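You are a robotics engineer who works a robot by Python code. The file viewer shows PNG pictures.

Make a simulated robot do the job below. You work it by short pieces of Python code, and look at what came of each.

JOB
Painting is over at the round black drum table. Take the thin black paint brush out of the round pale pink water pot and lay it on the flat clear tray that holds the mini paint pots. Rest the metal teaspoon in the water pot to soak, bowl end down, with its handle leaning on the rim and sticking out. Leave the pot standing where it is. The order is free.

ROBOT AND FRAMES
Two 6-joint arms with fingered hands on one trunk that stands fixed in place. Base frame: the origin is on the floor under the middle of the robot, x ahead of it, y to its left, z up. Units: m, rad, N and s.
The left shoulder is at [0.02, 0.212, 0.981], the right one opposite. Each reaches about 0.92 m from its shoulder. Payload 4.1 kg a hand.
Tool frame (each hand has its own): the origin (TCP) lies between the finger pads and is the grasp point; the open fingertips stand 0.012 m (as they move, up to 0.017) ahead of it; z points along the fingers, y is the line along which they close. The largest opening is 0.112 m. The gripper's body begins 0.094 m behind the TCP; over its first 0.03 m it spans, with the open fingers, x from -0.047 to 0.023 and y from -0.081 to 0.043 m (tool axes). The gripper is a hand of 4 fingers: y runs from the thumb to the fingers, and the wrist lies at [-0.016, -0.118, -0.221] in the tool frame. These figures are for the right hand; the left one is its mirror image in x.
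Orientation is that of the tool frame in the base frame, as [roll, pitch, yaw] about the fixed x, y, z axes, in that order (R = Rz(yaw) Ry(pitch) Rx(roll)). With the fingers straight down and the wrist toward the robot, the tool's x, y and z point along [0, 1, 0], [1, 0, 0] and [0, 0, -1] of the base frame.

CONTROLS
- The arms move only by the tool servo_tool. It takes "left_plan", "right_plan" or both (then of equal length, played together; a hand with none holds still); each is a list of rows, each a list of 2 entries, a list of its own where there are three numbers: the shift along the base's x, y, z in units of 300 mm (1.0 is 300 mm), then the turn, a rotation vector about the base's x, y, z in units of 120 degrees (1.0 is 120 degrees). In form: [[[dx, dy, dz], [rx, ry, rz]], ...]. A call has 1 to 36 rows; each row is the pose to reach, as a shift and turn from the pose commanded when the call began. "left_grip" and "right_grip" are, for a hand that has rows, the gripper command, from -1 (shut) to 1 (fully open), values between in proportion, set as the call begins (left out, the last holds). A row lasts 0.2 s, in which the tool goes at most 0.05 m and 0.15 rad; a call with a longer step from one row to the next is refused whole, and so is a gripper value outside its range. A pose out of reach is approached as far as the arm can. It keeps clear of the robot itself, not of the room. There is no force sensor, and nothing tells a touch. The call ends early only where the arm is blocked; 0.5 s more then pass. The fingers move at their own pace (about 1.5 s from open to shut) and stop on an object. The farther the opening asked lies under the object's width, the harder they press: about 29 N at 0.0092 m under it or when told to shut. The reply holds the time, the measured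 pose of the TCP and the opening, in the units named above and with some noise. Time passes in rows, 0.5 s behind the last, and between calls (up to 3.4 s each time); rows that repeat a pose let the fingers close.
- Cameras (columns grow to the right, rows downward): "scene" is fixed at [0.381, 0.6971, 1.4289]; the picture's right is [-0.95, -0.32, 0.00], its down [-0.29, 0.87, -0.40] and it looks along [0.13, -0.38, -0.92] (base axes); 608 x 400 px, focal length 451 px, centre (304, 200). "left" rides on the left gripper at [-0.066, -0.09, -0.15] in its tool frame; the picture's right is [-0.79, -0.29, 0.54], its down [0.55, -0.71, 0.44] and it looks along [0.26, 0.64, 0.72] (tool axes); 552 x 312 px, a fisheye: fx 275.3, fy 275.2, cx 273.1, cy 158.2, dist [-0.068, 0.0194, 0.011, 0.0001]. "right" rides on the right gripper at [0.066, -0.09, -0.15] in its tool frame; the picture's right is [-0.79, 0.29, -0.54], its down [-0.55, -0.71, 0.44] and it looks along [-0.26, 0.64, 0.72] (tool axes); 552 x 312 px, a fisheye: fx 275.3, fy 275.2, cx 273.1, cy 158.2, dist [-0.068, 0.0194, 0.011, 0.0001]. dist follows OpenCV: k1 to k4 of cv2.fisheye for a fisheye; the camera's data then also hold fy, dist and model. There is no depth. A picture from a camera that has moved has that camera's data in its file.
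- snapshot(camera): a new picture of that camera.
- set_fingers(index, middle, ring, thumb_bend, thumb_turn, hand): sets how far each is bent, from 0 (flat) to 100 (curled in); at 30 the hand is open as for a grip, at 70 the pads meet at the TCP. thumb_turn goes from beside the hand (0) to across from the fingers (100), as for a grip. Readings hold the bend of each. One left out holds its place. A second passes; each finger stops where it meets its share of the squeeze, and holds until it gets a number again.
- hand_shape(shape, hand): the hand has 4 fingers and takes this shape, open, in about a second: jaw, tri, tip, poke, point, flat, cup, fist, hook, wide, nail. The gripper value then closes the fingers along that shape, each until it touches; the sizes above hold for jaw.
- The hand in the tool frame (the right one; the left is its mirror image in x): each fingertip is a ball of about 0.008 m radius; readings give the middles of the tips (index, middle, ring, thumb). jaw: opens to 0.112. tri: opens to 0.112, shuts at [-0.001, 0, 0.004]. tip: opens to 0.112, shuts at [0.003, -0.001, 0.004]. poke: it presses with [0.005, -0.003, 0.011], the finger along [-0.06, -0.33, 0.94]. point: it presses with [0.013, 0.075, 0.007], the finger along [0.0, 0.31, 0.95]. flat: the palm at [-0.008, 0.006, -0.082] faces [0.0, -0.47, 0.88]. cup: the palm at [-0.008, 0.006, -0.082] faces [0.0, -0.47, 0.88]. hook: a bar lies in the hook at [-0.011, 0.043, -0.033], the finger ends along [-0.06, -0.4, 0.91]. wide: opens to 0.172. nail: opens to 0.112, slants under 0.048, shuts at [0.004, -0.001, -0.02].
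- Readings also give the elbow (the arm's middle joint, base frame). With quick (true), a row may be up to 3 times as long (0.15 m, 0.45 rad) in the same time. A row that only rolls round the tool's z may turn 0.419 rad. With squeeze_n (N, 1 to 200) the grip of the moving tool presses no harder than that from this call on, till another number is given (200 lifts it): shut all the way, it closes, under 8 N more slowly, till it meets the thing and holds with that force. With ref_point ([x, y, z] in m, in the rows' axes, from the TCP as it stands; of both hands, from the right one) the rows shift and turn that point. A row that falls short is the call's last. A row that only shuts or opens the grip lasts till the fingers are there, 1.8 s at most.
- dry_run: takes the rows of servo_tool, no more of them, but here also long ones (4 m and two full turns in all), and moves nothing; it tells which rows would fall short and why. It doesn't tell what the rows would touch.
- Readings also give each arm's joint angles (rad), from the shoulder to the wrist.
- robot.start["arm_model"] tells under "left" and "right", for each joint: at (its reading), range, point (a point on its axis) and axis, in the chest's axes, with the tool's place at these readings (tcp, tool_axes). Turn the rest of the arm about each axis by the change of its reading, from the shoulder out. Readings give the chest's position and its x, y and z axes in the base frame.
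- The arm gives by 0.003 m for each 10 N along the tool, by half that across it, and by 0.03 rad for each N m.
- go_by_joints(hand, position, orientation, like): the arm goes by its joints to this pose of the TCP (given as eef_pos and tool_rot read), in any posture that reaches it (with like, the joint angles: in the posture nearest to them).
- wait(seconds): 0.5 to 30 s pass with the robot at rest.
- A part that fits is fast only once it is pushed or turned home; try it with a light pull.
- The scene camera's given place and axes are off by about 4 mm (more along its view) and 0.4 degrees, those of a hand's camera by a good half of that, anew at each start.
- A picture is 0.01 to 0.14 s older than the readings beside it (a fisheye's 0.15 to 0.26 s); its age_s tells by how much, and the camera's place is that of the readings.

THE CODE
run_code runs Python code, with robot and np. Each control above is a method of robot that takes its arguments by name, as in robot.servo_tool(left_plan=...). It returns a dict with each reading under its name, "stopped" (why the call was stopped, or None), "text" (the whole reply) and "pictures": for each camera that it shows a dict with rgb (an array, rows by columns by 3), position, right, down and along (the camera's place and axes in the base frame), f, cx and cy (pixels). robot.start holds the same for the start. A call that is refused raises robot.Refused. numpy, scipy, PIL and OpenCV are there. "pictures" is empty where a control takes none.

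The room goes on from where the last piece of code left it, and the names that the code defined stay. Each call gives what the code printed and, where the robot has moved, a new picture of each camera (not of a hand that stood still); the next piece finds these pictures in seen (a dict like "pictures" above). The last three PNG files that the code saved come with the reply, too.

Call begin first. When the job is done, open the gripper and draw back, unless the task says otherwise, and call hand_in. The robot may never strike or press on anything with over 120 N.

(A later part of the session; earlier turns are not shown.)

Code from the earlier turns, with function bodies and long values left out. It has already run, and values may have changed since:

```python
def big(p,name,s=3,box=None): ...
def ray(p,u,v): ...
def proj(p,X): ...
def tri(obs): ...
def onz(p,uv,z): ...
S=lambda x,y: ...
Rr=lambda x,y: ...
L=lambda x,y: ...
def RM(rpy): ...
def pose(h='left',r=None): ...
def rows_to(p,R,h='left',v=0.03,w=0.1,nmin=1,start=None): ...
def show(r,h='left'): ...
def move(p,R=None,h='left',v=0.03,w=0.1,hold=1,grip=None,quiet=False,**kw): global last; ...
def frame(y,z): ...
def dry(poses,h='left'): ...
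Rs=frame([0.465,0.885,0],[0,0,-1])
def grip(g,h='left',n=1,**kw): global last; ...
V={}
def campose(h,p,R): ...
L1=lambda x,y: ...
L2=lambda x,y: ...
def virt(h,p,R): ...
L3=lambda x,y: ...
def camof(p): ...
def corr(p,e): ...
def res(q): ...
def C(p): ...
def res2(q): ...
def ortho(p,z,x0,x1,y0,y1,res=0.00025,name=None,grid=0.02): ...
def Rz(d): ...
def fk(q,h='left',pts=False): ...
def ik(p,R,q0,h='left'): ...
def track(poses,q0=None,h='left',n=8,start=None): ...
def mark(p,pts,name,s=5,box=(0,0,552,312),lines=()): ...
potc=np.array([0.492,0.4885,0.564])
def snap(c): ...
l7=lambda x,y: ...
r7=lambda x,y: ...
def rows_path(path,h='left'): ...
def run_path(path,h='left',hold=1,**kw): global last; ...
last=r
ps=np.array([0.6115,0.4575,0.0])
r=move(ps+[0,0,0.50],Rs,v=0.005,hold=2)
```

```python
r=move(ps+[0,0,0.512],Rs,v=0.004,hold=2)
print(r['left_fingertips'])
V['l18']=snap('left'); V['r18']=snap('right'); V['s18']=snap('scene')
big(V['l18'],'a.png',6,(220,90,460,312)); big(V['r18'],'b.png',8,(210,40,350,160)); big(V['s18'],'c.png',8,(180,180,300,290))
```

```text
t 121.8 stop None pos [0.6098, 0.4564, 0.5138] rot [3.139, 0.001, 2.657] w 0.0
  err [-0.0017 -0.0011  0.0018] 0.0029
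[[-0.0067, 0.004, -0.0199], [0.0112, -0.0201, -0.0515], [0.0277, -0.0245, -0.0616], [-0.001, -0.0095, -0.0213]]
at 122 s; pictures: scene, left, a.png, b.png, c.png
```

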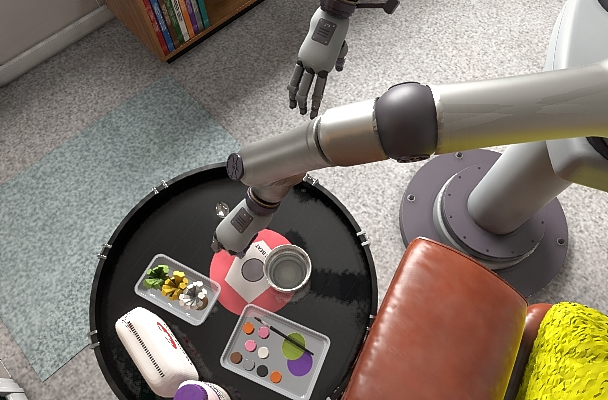

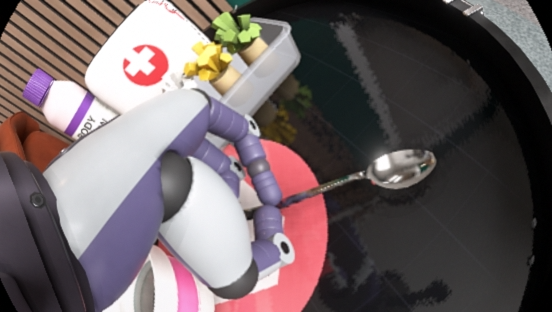

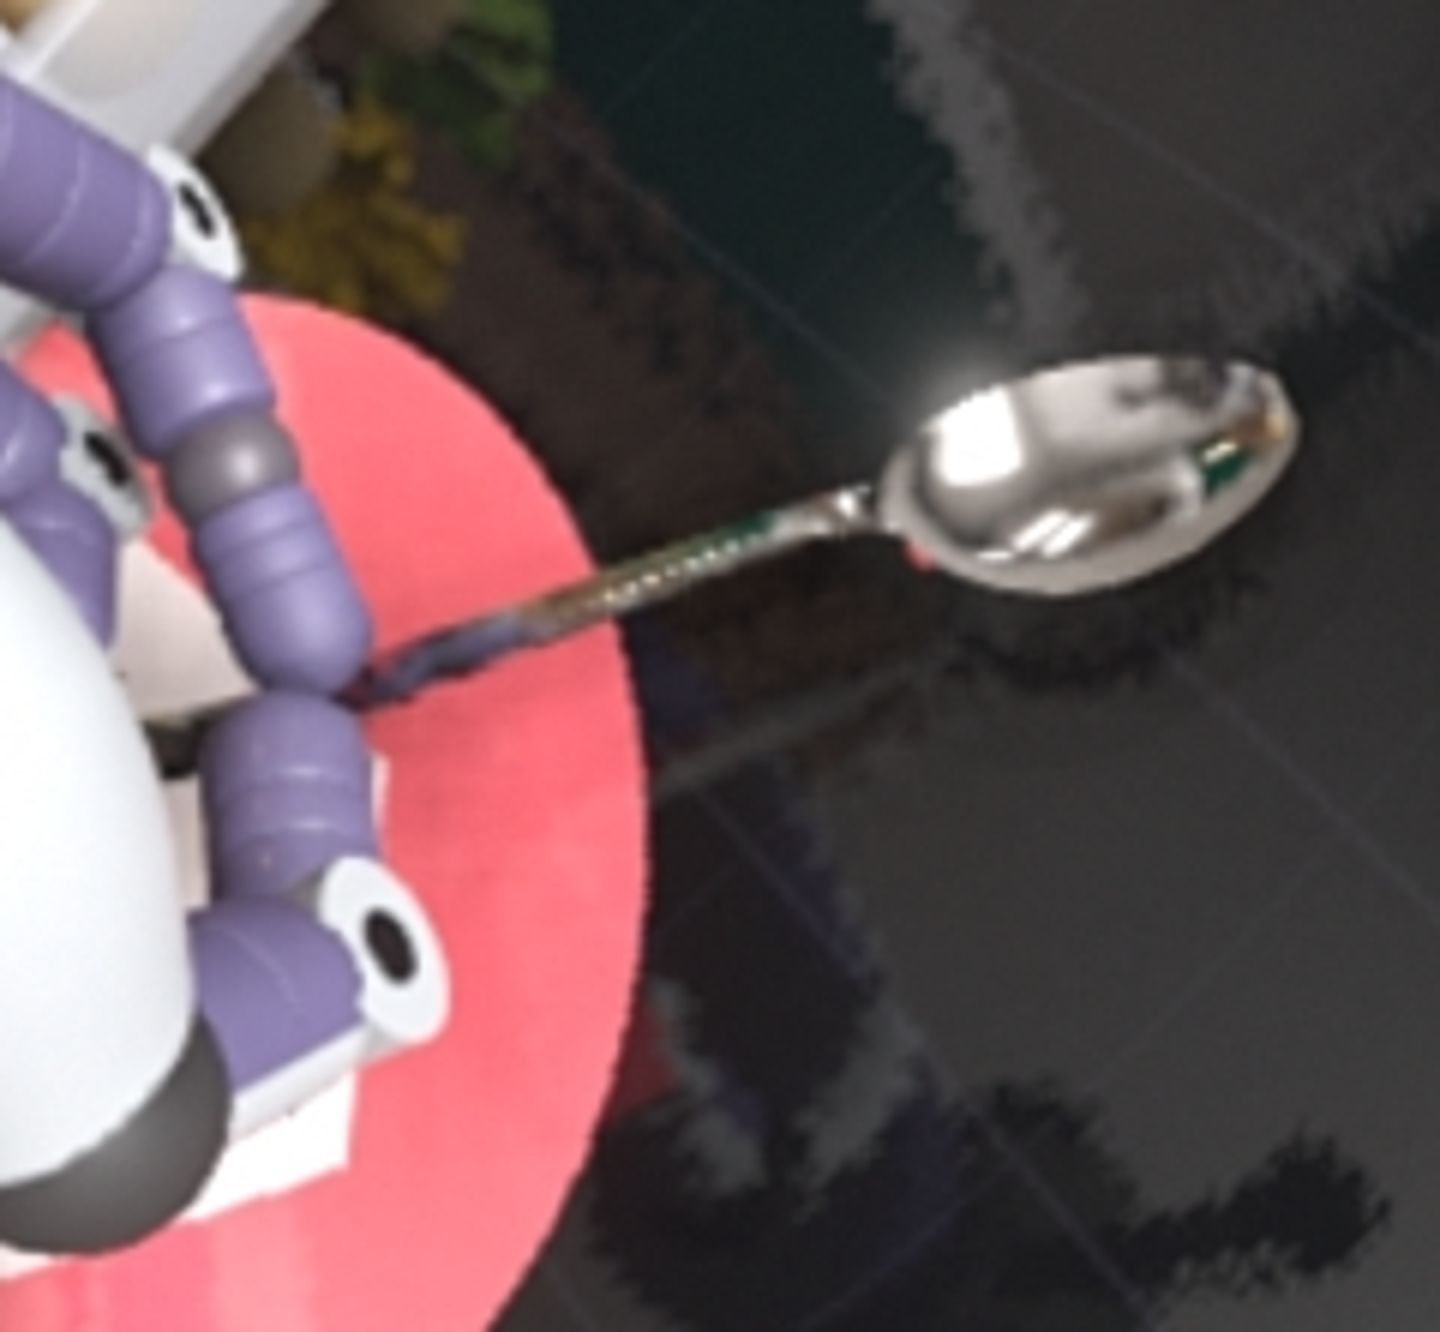

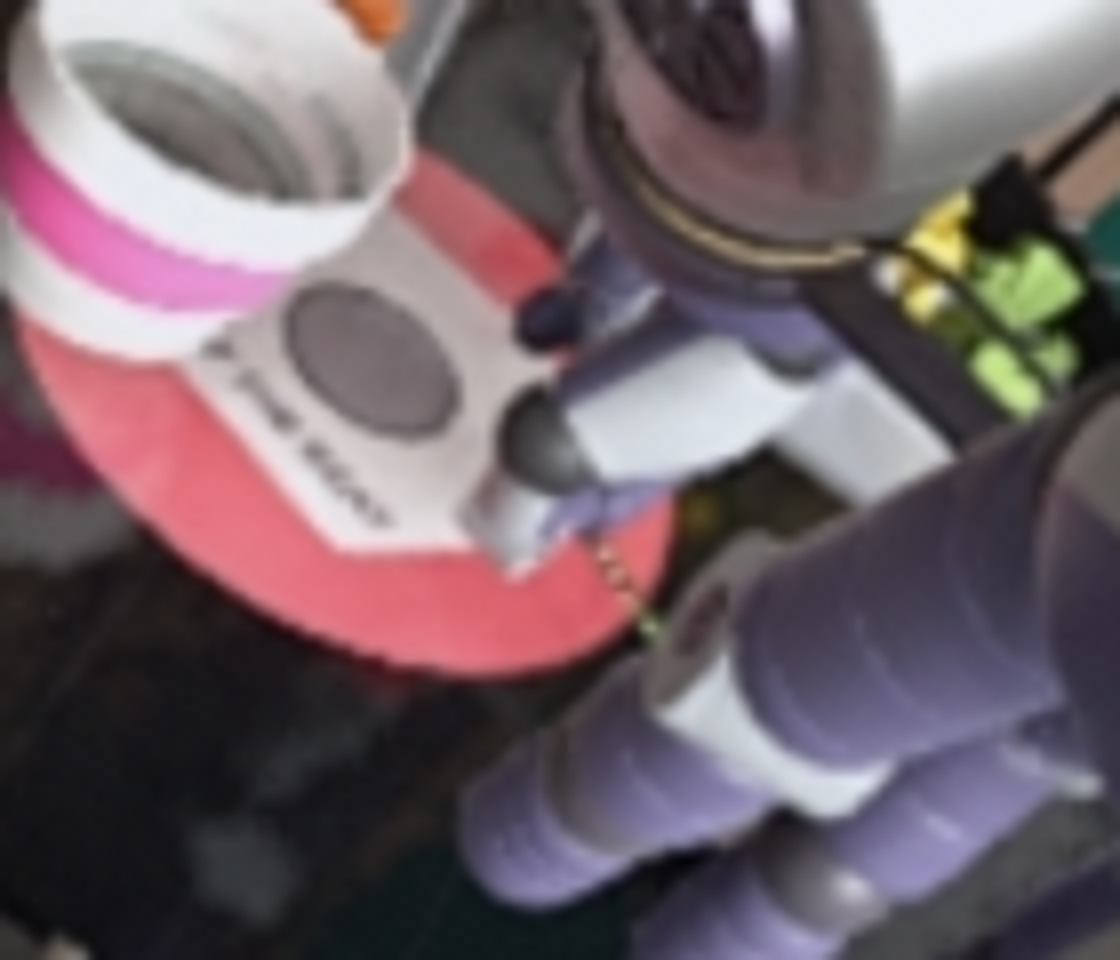

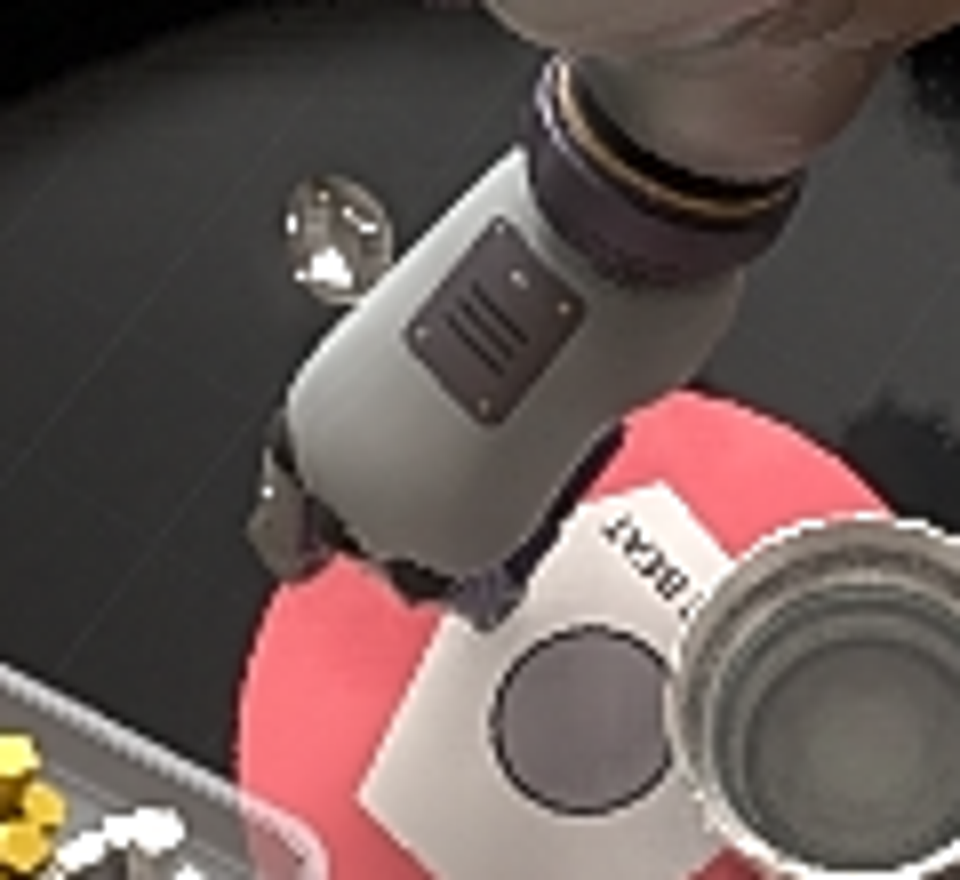

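```python
r=move(ps+[0,0,0.4895],Rs,v=0.004,hold=2)
r=grip(-0.6,n=5)
r=move(ps+[0,0,0.53],Rs,v=0.01,hold=0)
r=move([0.57,0.46,0.61],Rs,v=0.025,hold=3)
V['l19']=snap('left'); V['r19']=snap('right'); V['s19']=snap('scene')
ortho(C(V['l19']),0.503,0.54,0.74,0.36,0.52,res=0.0002,name='a.png')
r=move([0.50,0.44,0.66],Rs,v=0.025,hold=3)
V['s19']=snap('scene');V['l20']=snap('left')
ortho(C(V['s19']),0.503,0.54,0.74,0.36,0.52,res=0.0002,name='b.png');
ortho(C(V['l20']),0.503,0.54,0.74,0.36,0.52,res=0.0002,name='c.png');
```

```text
t 125.8 stop None pos [0.6116, 0.4573, 0.4898] rot [3.14, 0.005, 2.657] w 0.0
  err [ 0.0001 -0.0002  0.0003] 0.0053
-0.6 w 0.0228 [73.0, 91.0, 94.0, 50.0, 100.0] [[-0.0075, 0.018, -0.0199], [0.0108, -0.0145, -0.0355], [0.027, -0.0209, -0.0455], [-0.0007, -0.0202, -0.0205]]
t 129.3 stop None pos [0.6112, 0.457, 0.5295] rot [3.139, 0.0, 2.657] w 0.0228
  err [-0.0003 -0.0005 -0.0005] 0.0027
t 130.9 stop None pos [0.569, 0.459, 0.6086] rot [3.139, 0.0, 2.657] w 0.0228
  err [-0.001  -0.001  -0.0014] 0.0027
t 133.1 stop None pos [0.4976, 0.4395, 0.6592] rot [3.139, 0.0, 2.657] w 0.0228
  err [-0.0024 -0.0005 -0.0008] 0.0027
at 133 s; pictures: scene, left, a.png, b.png, c.png
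```

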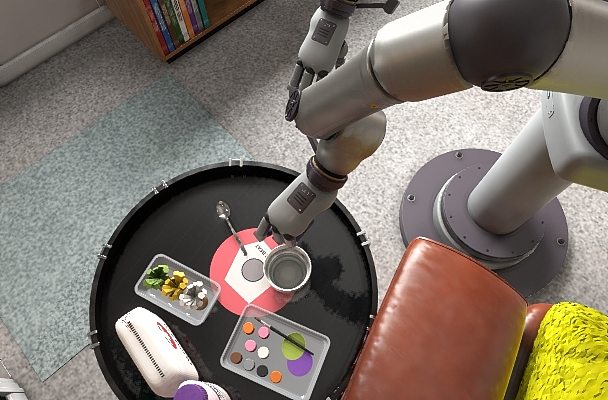

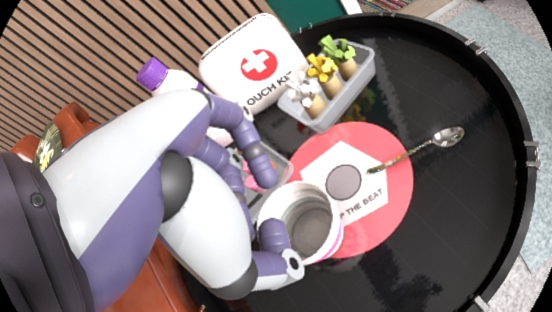

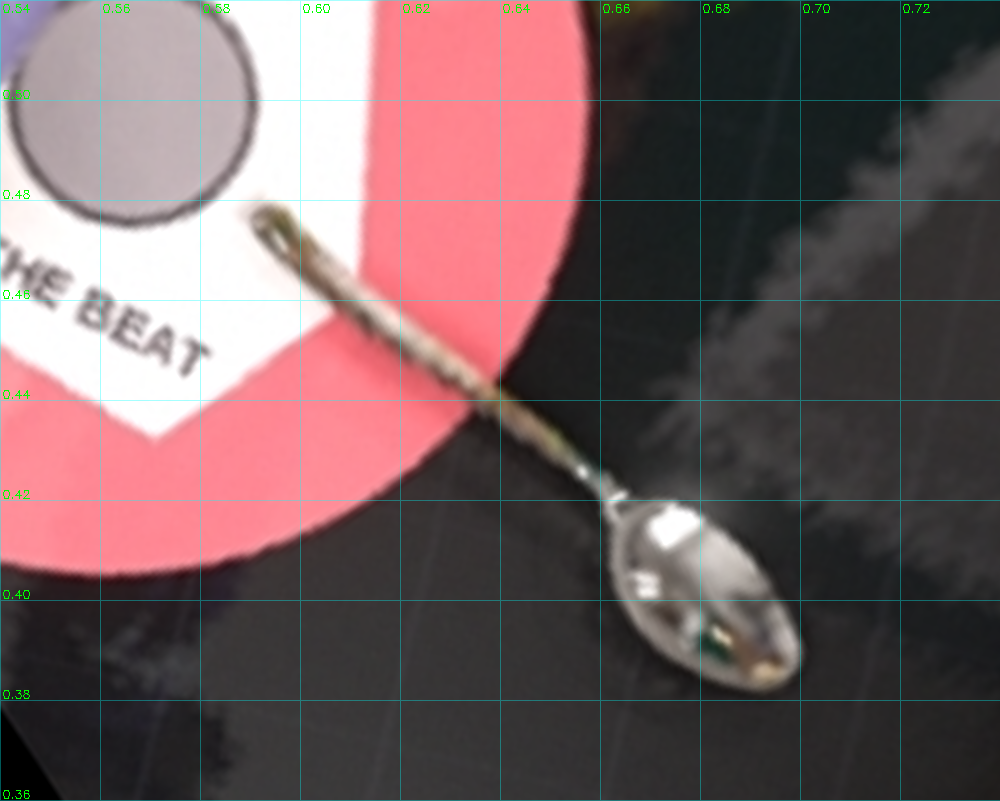

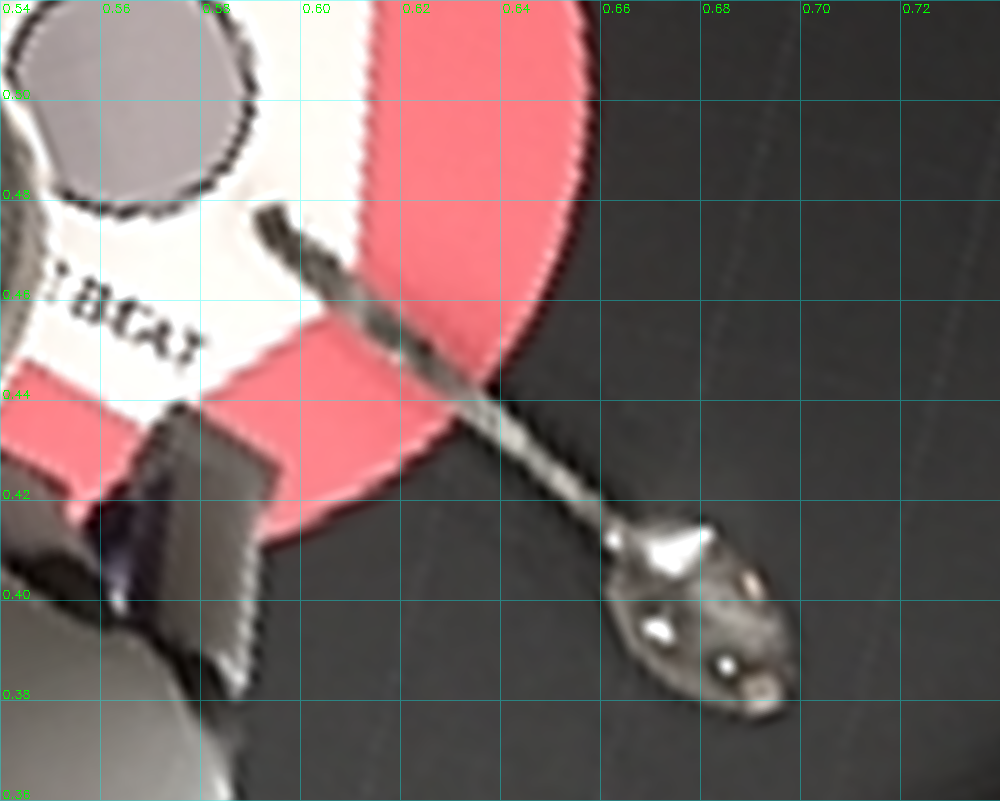

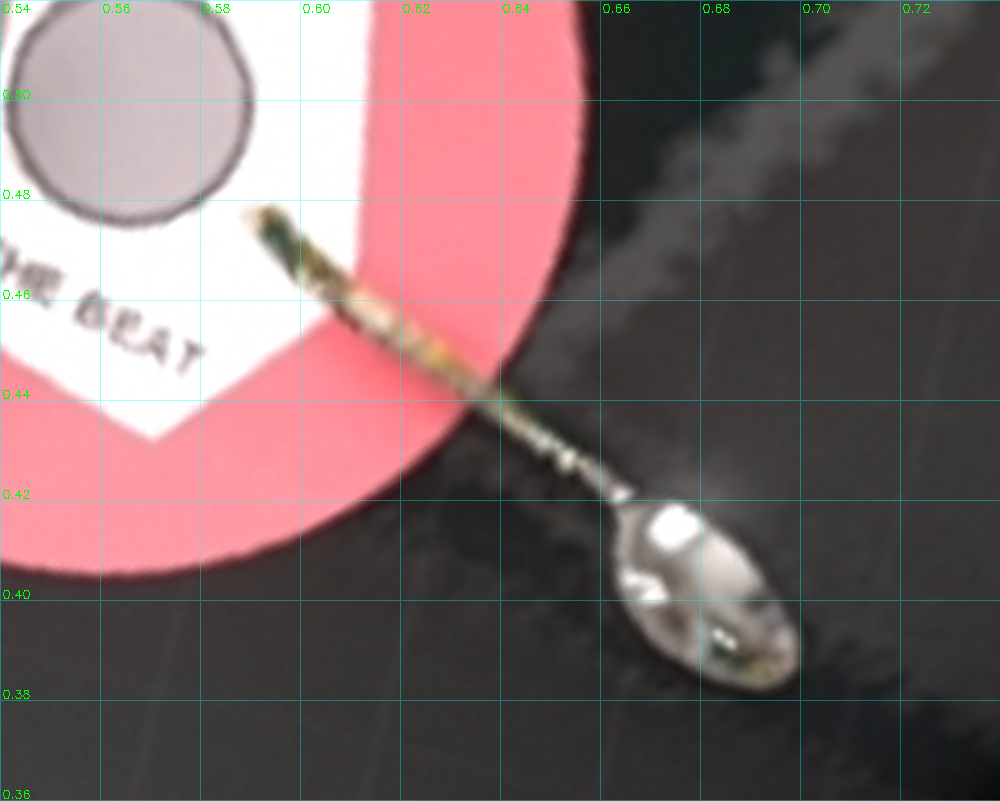

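```python
c15=C(V['l15']); f15=lambda x,y:(220+x/6,90+y/6)
refl=np.array([f15(560,632),f15(640,580),f15(740,520),f15(850,455)])
def dseg(u,P):
    best=1e9
    pf=np.polyfit(P[:,0],P[:,1],1); return (u[1]-np.polyval(pf,u[0]))
for uv in [(380,665),(450,600),(530,535),(620,465),(700,400),(780,350)]:
    zs=np.linspace(0.5,0.52,81); best=[]
    for z in zs:
        X=onz(c15,f15(*uv),z); Xm=X.copy(); Xm[2]=1.0-z
        best.append(abs(dseg(proj(c15,Xm),refl)))
    z=zs[np.argmin(best)]; X=onz(c15,f15(*uv),z); print(uv,X,'from end',round(np.linalg.norm(X[:2]-[0.587,0.469]),3))
# original pose, vertical plane method
a0=np.array([0.587,0.469,0]); d0=np.array([0.671,0.4265,0])-a0; d0/=np.linalg.norm(d0); n0=np.cross([0,0,1],d0)
for uv in [(240,765),(310,710),(380,665),(450,600),(530,535),(620,465),(700,400),(780,350),(1165,85)]:
    o,d=ray(c15,*f15(*uv)); X=o+d*((a0-o)@n0)/(d@n0); print(round((X-a0)@d0,3),round(X[2],4))
```

```text
(380, 665) [0.6216 0.4476 0.5065] from end 0.041
(450, 600) [0.6309 0.4439 0.5082] from end 0.051
(530, 535) [0.6404 0.4397 0.5092] from end 0.061
(620, 465) [0.6504 0.4347 0.5105] from end 0.072
(700, 400) [0.6593 0.4304 0.5118] from end 0.082
(780, 350) [0.6671 0.4259 0.5118] from end 0.091
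0.018 0.4992
0.029 0.5011
0.039 0.5012
0.049 0.5043
0.06 0.5062
0.072 0.5076
0.082 0.5091
0.091 0.5084
0.139 0.5068
at 133 s; pictures: none, as the robot has not moved
```

```python
hs=np.array([0.757,-0.653,0]); Rs2=frame(np.cross([0,0,1],hs),[0,0,-1])
def Rplace(ang,tilt):
    hh=np.array([np.cos(np.radians(ang)),np.sin(np.radians(ang)),0]); a=np.radians(tilt)
    return hh,frame(np.cross([0,0,1],hh),-hh*np.sin(a)+np.array([0,0,-np.cos(a)]))
for ang in (-20,-41,-60,-80):
    hh,Rp=Rplace(ang,48)
    o=track([([0.63,0.44,0.515],Rs2),([0.60,0.44,0.66],Rs2),(potc+[0,0,0.1]-hh*0.02,Rp),(potc+[0,0,0.005]-hh*0.02,Rp)])
    print(ang,[x[0].tolist() for x in o],o[-1][1]); print('   J',fk(o[-1][0],pts=True)[2][4:].round(2).tolist())
r=move([0.52,0.07,0.74],None,'right',v=0.03)
r=robot.hand_shape(shape='tri',hand='left'); last=r
r=grip(-0.65,n=6)
pg2=np.array([0.6328,0.4422,0])
r=move(pg2+[-0.02,0,0.61],Rs2,v=0.03,hold=0)
r=move(pg2+[0,0,0.53],Rs2,v=0.015,hold=3)
V['l21']=snap('left')
pl,Rl=pose(); tp=[pl+Rl@np.array(t) for t in last['left_fingertips']]; print(np.array(tp))
mark(C(V['l21']),tp+[np.r_[t[:2],0.508] for t in tp],'a.png',6,(220,90,460,312))
```

```text
-20 [[0.41, 1.4, 0.0, 0.9, 1.61, -0.51, -1.48], [0.35, 1.0, 0.0, 1.32, 1.6, -0.56, -1.41], [0.31, 1.26, 0.0, 0.93, 1.8, -1.48, -1.88], [0.36, 1.51, 0.0, 0.67, 1.77, -1.44, -1.9]] 0.0
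   J [[0.46, 0.35, 0.89], [0.58, 0.33, 0.73], [0.55, 0.38, 0.69]]
-41 [[0.41, 1.4, 0.0, 0.9, 1.61, -0.51, -1.48], [0.35, 1.0, 0.0, 1.32, 1.6, -0.56, -1.41], [0.29, 1.15, 0.0, 1.29, 1.54, -1.26, -1.77], [0.34, 1.38, 0.0, 1.09, 1.48, -1.23, -1.74]] 0.0
   J [[0.45, 0.35, 0.92], [0.52, 0.31, 0.73], [0.51, 0.37, 0.69]]
-60 [[0.41, 1.4, 0.0, 0.9, 1.61, -0.51, -1.48], [0.35, 1.0, 0.0, 1.32, 1.6, -0.56, -1.41], [0.28, 1.07, 0.0, 1.57, 1.22, -1.13, -1.65], [0.34, 1.31, 0.0, 1.39, 1.14, -1.13, -1.58]] 0.0
   J [[0.44, 0.35, 0.93], [0.46, 0.31, 0.73], [0.47, 0.37, 0.69]]
-80 [[0.41, 1.4, 0.0, 0.9, 1.61, -0.51, -1.48], [0.35, 1.0, 0.0, 1.32, 1.6, -0.56, -1.41], [0.32, 1.01, 0.0, 1.82, 0.81, -1.08, -1.51], [0.38, 1.25, 0.0, 1.65, 0.71, -1.12, -1.44]] 0.0
   J [[0.41, 0.36, 0.93], [0.4, 0.34, 0.73], [0.43, 0.38, 0.69]]
t 136.5 stop None pos [0.5202, 0.0695, 0.7397] rot [3.139, -0.001, 2.944] w 0.1045
  err [ 0.0002 -0.0005 -0.0003] 0.0046
-0.65 w 0.0206 [63.0, 63.0, 94.0, 63.0, 100.0] [[-0.0083, 0.0182, 0.0041], [0.0109, 0.0177, 0.0038], [0.027, -0.0209, -0.0455], [0.0002, -0.0186, 0.0033]]
t 141.7 stop None pos [0.613, 0.4422, 0.6108] rot [-3.138, -0.004, 2.429] w 0.0206
  err [0.0002 0.     0.0008] 0.0054
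t 143.6 stop None pos [0.633, 0.4427, 0.53] rot [3.139, -0.001, 2.43] w 0.0206
  err [0.0002 0.0005 0.    ] 0.0028
[[0.6512 0.4511 0.5259]
 [0.6363 0.4632 0.5263]
 [0.5989 0.4444 0.5755]
 [0.6207 0.4288 0.5267]]
at 144 s; pictures: scene, right, left, a.png
```

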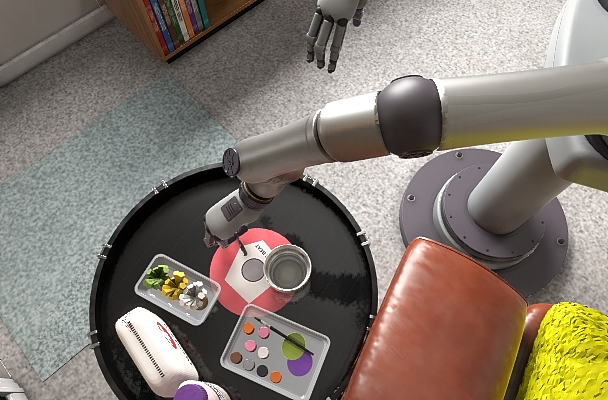

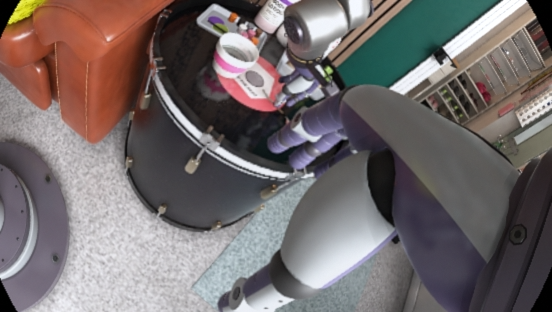

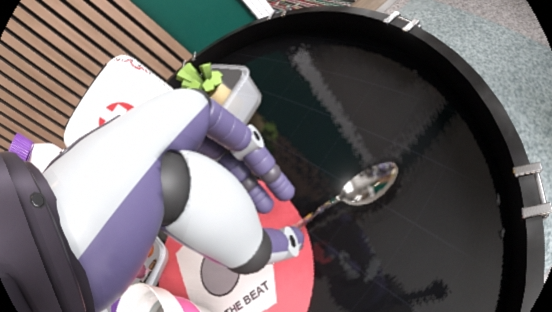

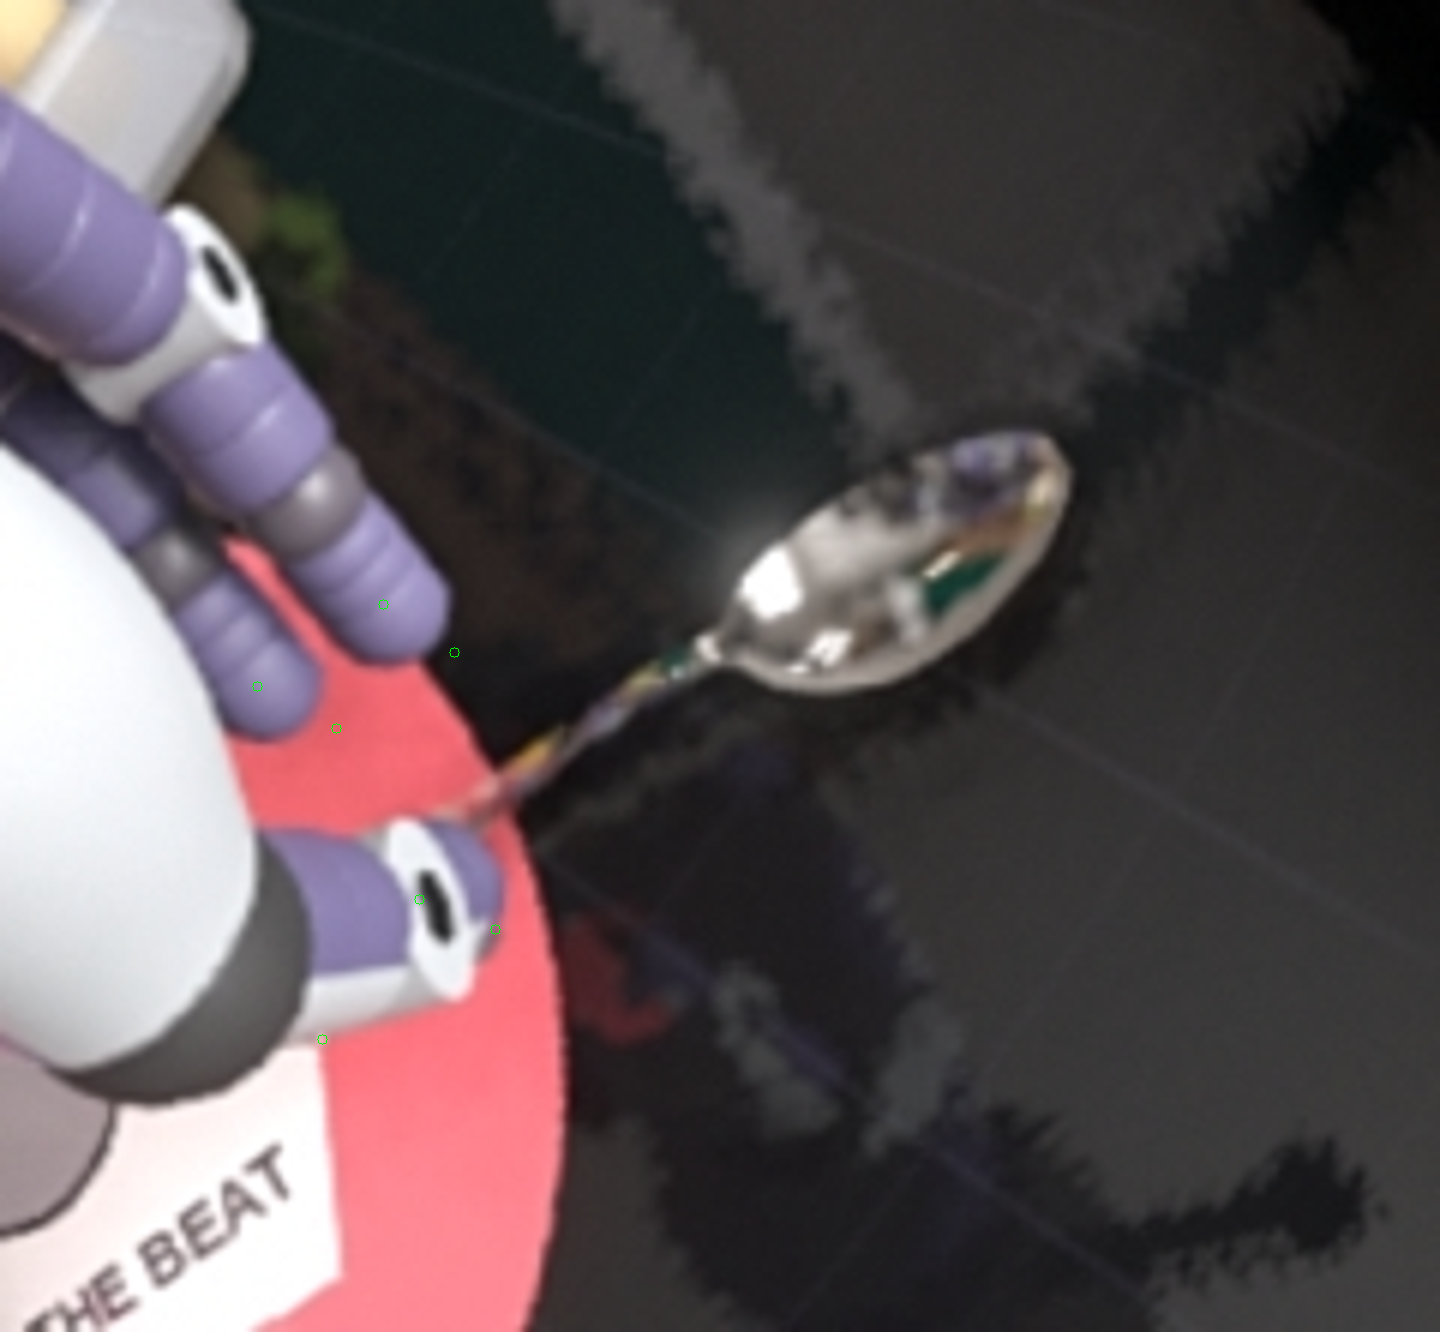

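```python
r=move(pg2+[0,0,0.518],Rs2,v=0.006,hold=1)
for z in(0.516,0.5145,0.513,0.5118,0.5106):
    r=move(pg2+[0,0,z],Rs2,hold=2,quiet=True)
    pl,Rl=pose(); e=pl[2]-z
    print(z,pl,round(e,4),r['left_tool_rot'],r['left_fingertips'][0],r['left_fingertips'][1],r['left_fingertips'][3],r['left_grip_width'])
    if e>0.0011: break
V['l22']=snap('left')
big(V['l22'],'a.png',6,(220,90,460,312))
```

```text
t 146.7 stop None pos [0.6326, 0.4417, 0.5187] rot [3.139, -0.001, 2.43] w 0.0206
  err [-0.0002 -0.0005  0.0007] 0.0028
0.516 [0.6324 0.4421 0.5151] -0.0009 [3.139, -0.001, 2.43] [-0.0083, 0.0182, 0.0041] [0.0109, 0.0177, 0.0038] [0.0002, -0.0186, 0.0033] 0.0206
0.5145 [0.6331 0.4409 0.5153] 0.0008 [3.139, -0.001, 2.43] [-0.0083, 0.0182, 0.0041] [0.0109, 0.0177, 0.0038] [0.0002, -0.0186, 0.0033] 0.0206
0.513 [0.6325 0.4417 0.5136] 0.0006 [3.139, -0.001, 2.43] [-0.0083, 0.0182, 0.0041] [0.0109, 0.0177, 0.0038] [0.0002, -0.0186, 0.0033] 0.0206
0.5118 [0.632  0.4414 0.5134] 0.0016 [3.14, 0.001, 2.43] [-0.0083, 0.0182, 0.0041] [0.0109, 0.0177, 0.0038] [0.0012, -0.018, 0.0029] 0.0206
at 150 s; pictures: scene, left, a.png
```

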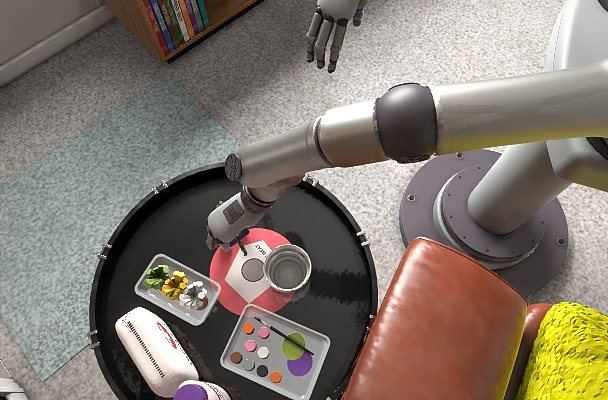

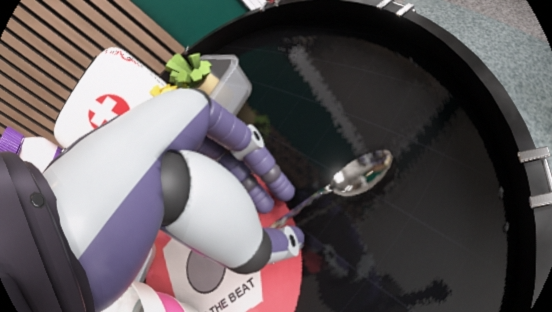

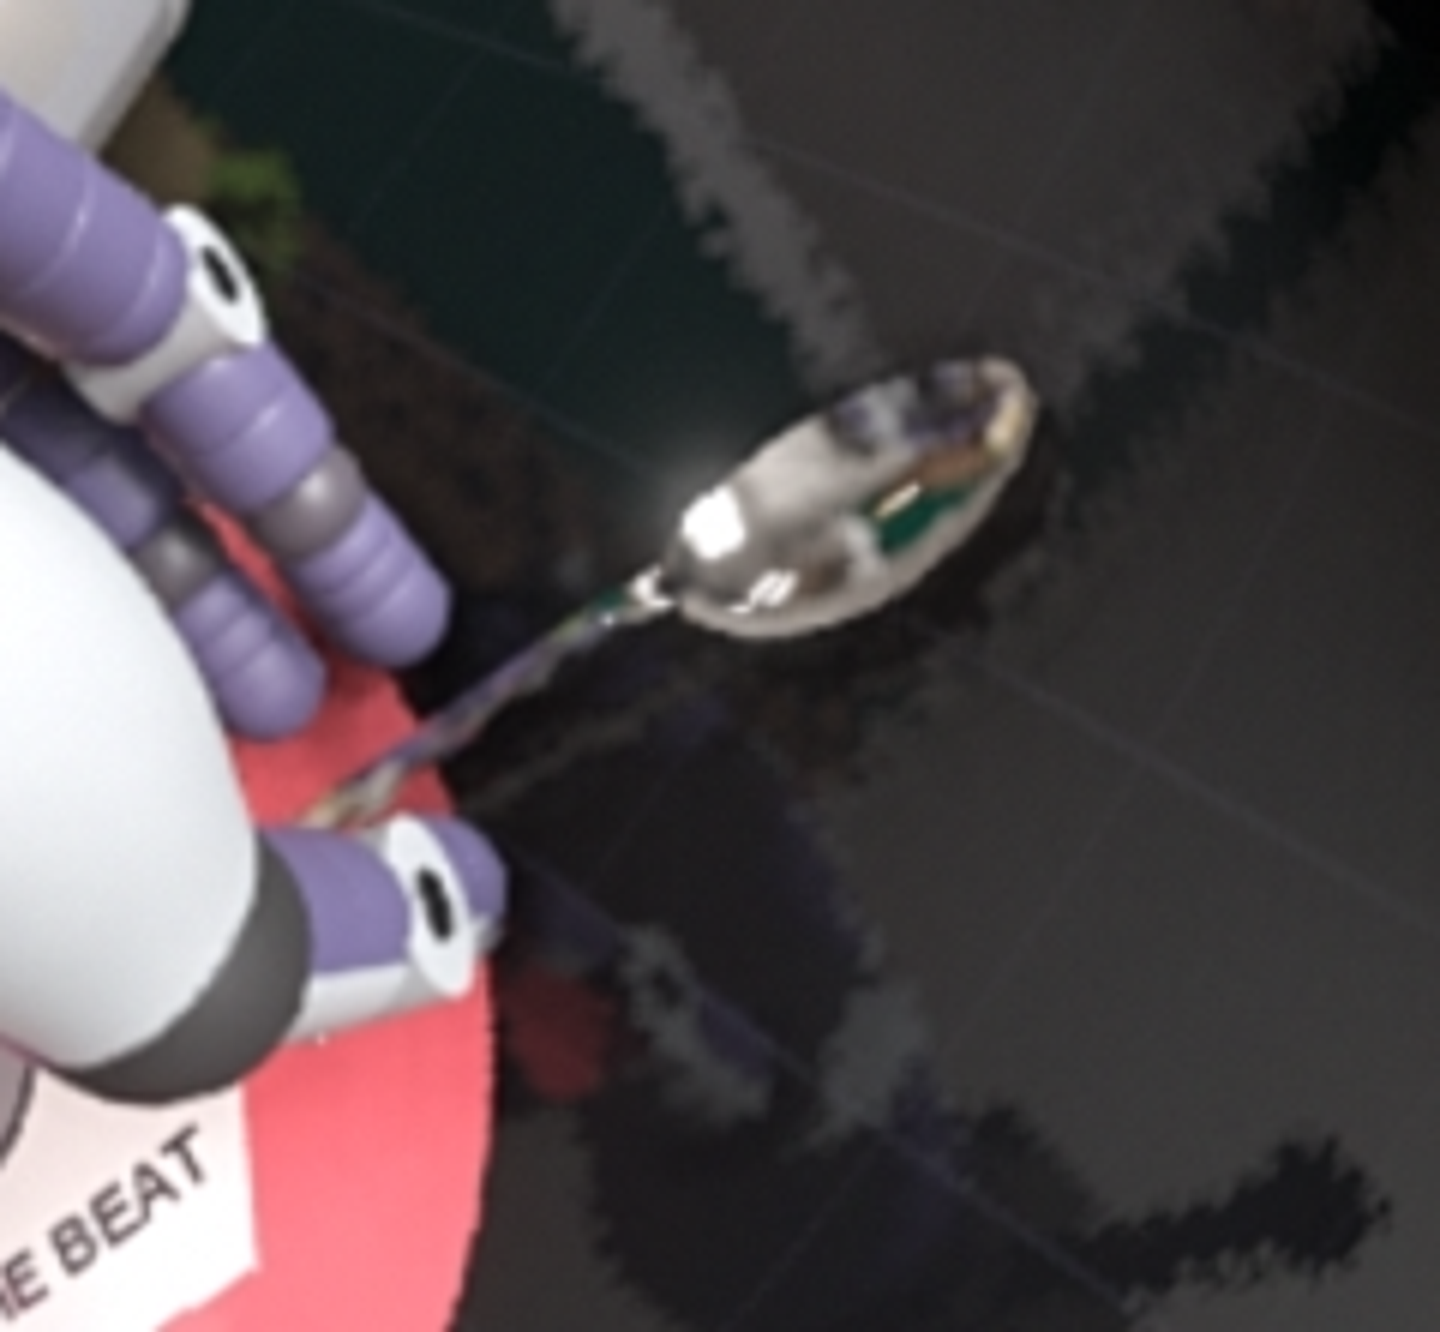

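```python
r=move(pg2+[0,0,0.5128],Rs2,hold=1)
r=grip(-1,squeeze_n=6)
r=grip(-1,n=5)
V['l23']=snap('left')
r=move(pg2+[0,0,0.526],Rs2,v=0.004,hold=3)
print(r['left_fingertips'])
V['l24']=snap('left')
big(V['l23'],'a.png',5,(220,110,440,290));big(V['l24'],'b.png',5,(220,110,440,290))
```

```text
t 152.6 stop None pos [0.6322, 0.4418, 0.5139] rot [3.14, -0.001, 2.43] w 0.0195
  err [-0.0006 -0.0004  0.0011] 0.0019
-1 w 0.0049 [70.0, 70.0, 95.0, 68.0, 100.0] [[-0.0069, 0.0092, 0.0043], [0.0112, 0.0091, 0.0039], [0.0271, -0.0223, -0.0483], [-0.0001, -0.0103, 0.0037]]
-1 w 0.0045 [69.0, 70.0, 100.0, 68.0, 100.0] [[-0.0069, 0.0092, 0.0043], [0.0115, 0.0076, 0.0031], [0.0265, -0.0246, -0.0629], [-0.0002, -0.0093, 0.0027]]
t 157.2 stop None pos [0.6324, 0.4428, 0.525] rot [3.139, -0.001, 2.43] w 0.0
  err [-0.0004  0.0006 -0.001 ] 0.0028
[[-0.0061, 0.0046, 0.0034], [0.0116, 0.0028, 0.0033], [0.0271, -0.0242, -0.0549], [-0.0004, -0.004, 0.0029]]
at 157 s; pictures: scene, left, a.png, b.png
```

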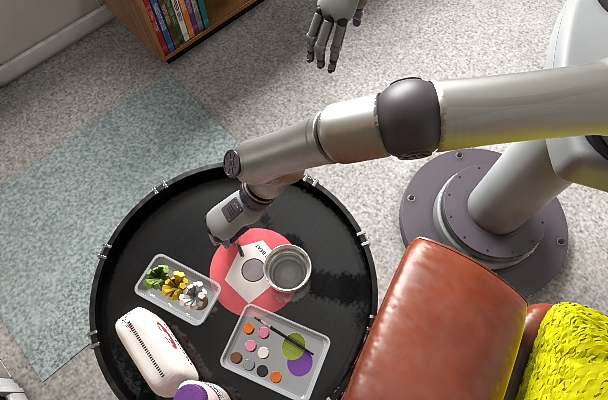

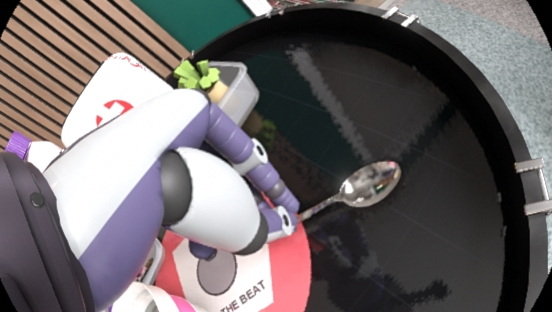

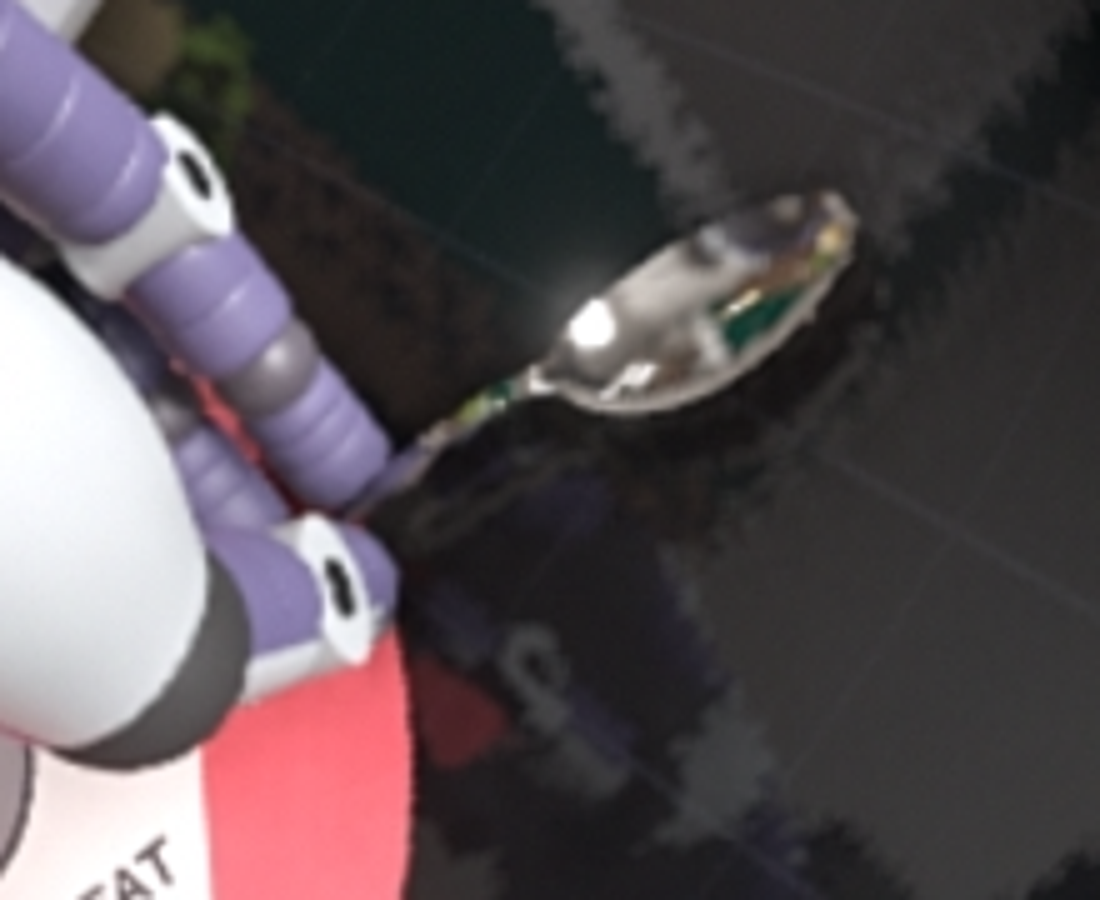

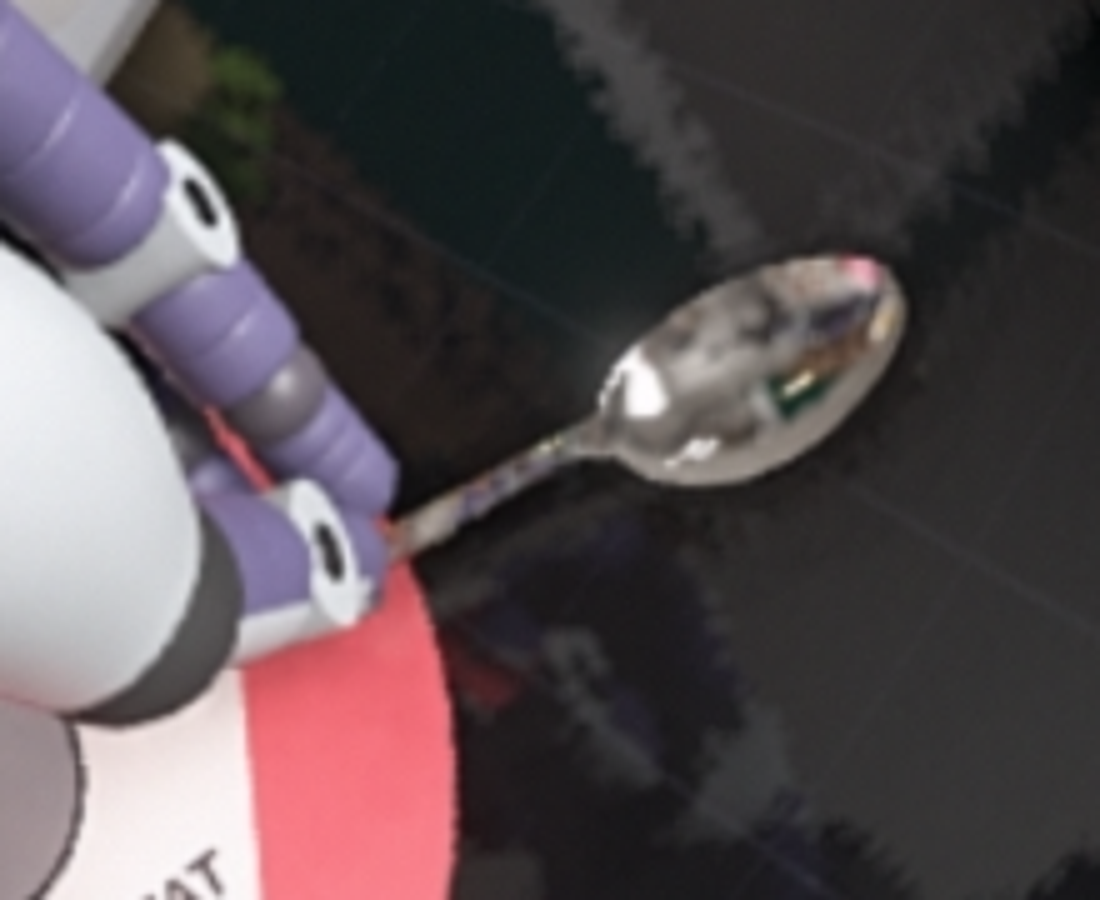

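```python
r=move([0.59,0.455,0.60],Rs2,v=0.02,hold=0)
r=robot.hand_shape(shape='nail',hand='left'); last=r
r=grip(-0.66,n=6)
r=move([0.575,0.46,0.60],Rs2,v=0.02,hold=3)
V['l25']=snap('left')
ortho(C(V['l25']),0.506,0.54,0.74,0.36,0.52,res=0.0002,name='a.png')
r=move([0.52,0.45,0.66],Rs2,v=0.025,hold=2)
V['s25']=snap('scene')
ortho(C(V['s25']),0.506,0.54,0.74,0.36,0.52,res=0.0002,name='b.png');
```

```text
t 160.6 stop None pos [0.5904, 0.4554, 0.6018] rot [3.137, 0.001, 2.43] w 0.0
  err [0.0004 0.0004 0.0018] 0.0047
-0.66 w 0.0183 [74.0, 91.0, 94.0, 50.0, 100.0] [[-0.0072, 0.0164, -0.0195], [0.0104, -0.0147, -0.0348], [0.0268, -0.0226, -0.0456], [-0.001, -0.0186, -0.0202]]
t 165.4 stop None pos [0.5752, 0.4595, 0.6005] rot [3.139, -0.001, 2.43] w 0.0183
  err [ 0.0002 -0.0005  0.0005] 0.0028
t 167.5 stop None pos [0.5196, 0.4517, 0.6595] rot [3.139, 0.001, 2.43] w 0.0183
  err [-0.0004  0.0017 -0.0005] 0.0028
at 168 s; pictures: scene, left, a.png, b.png
```

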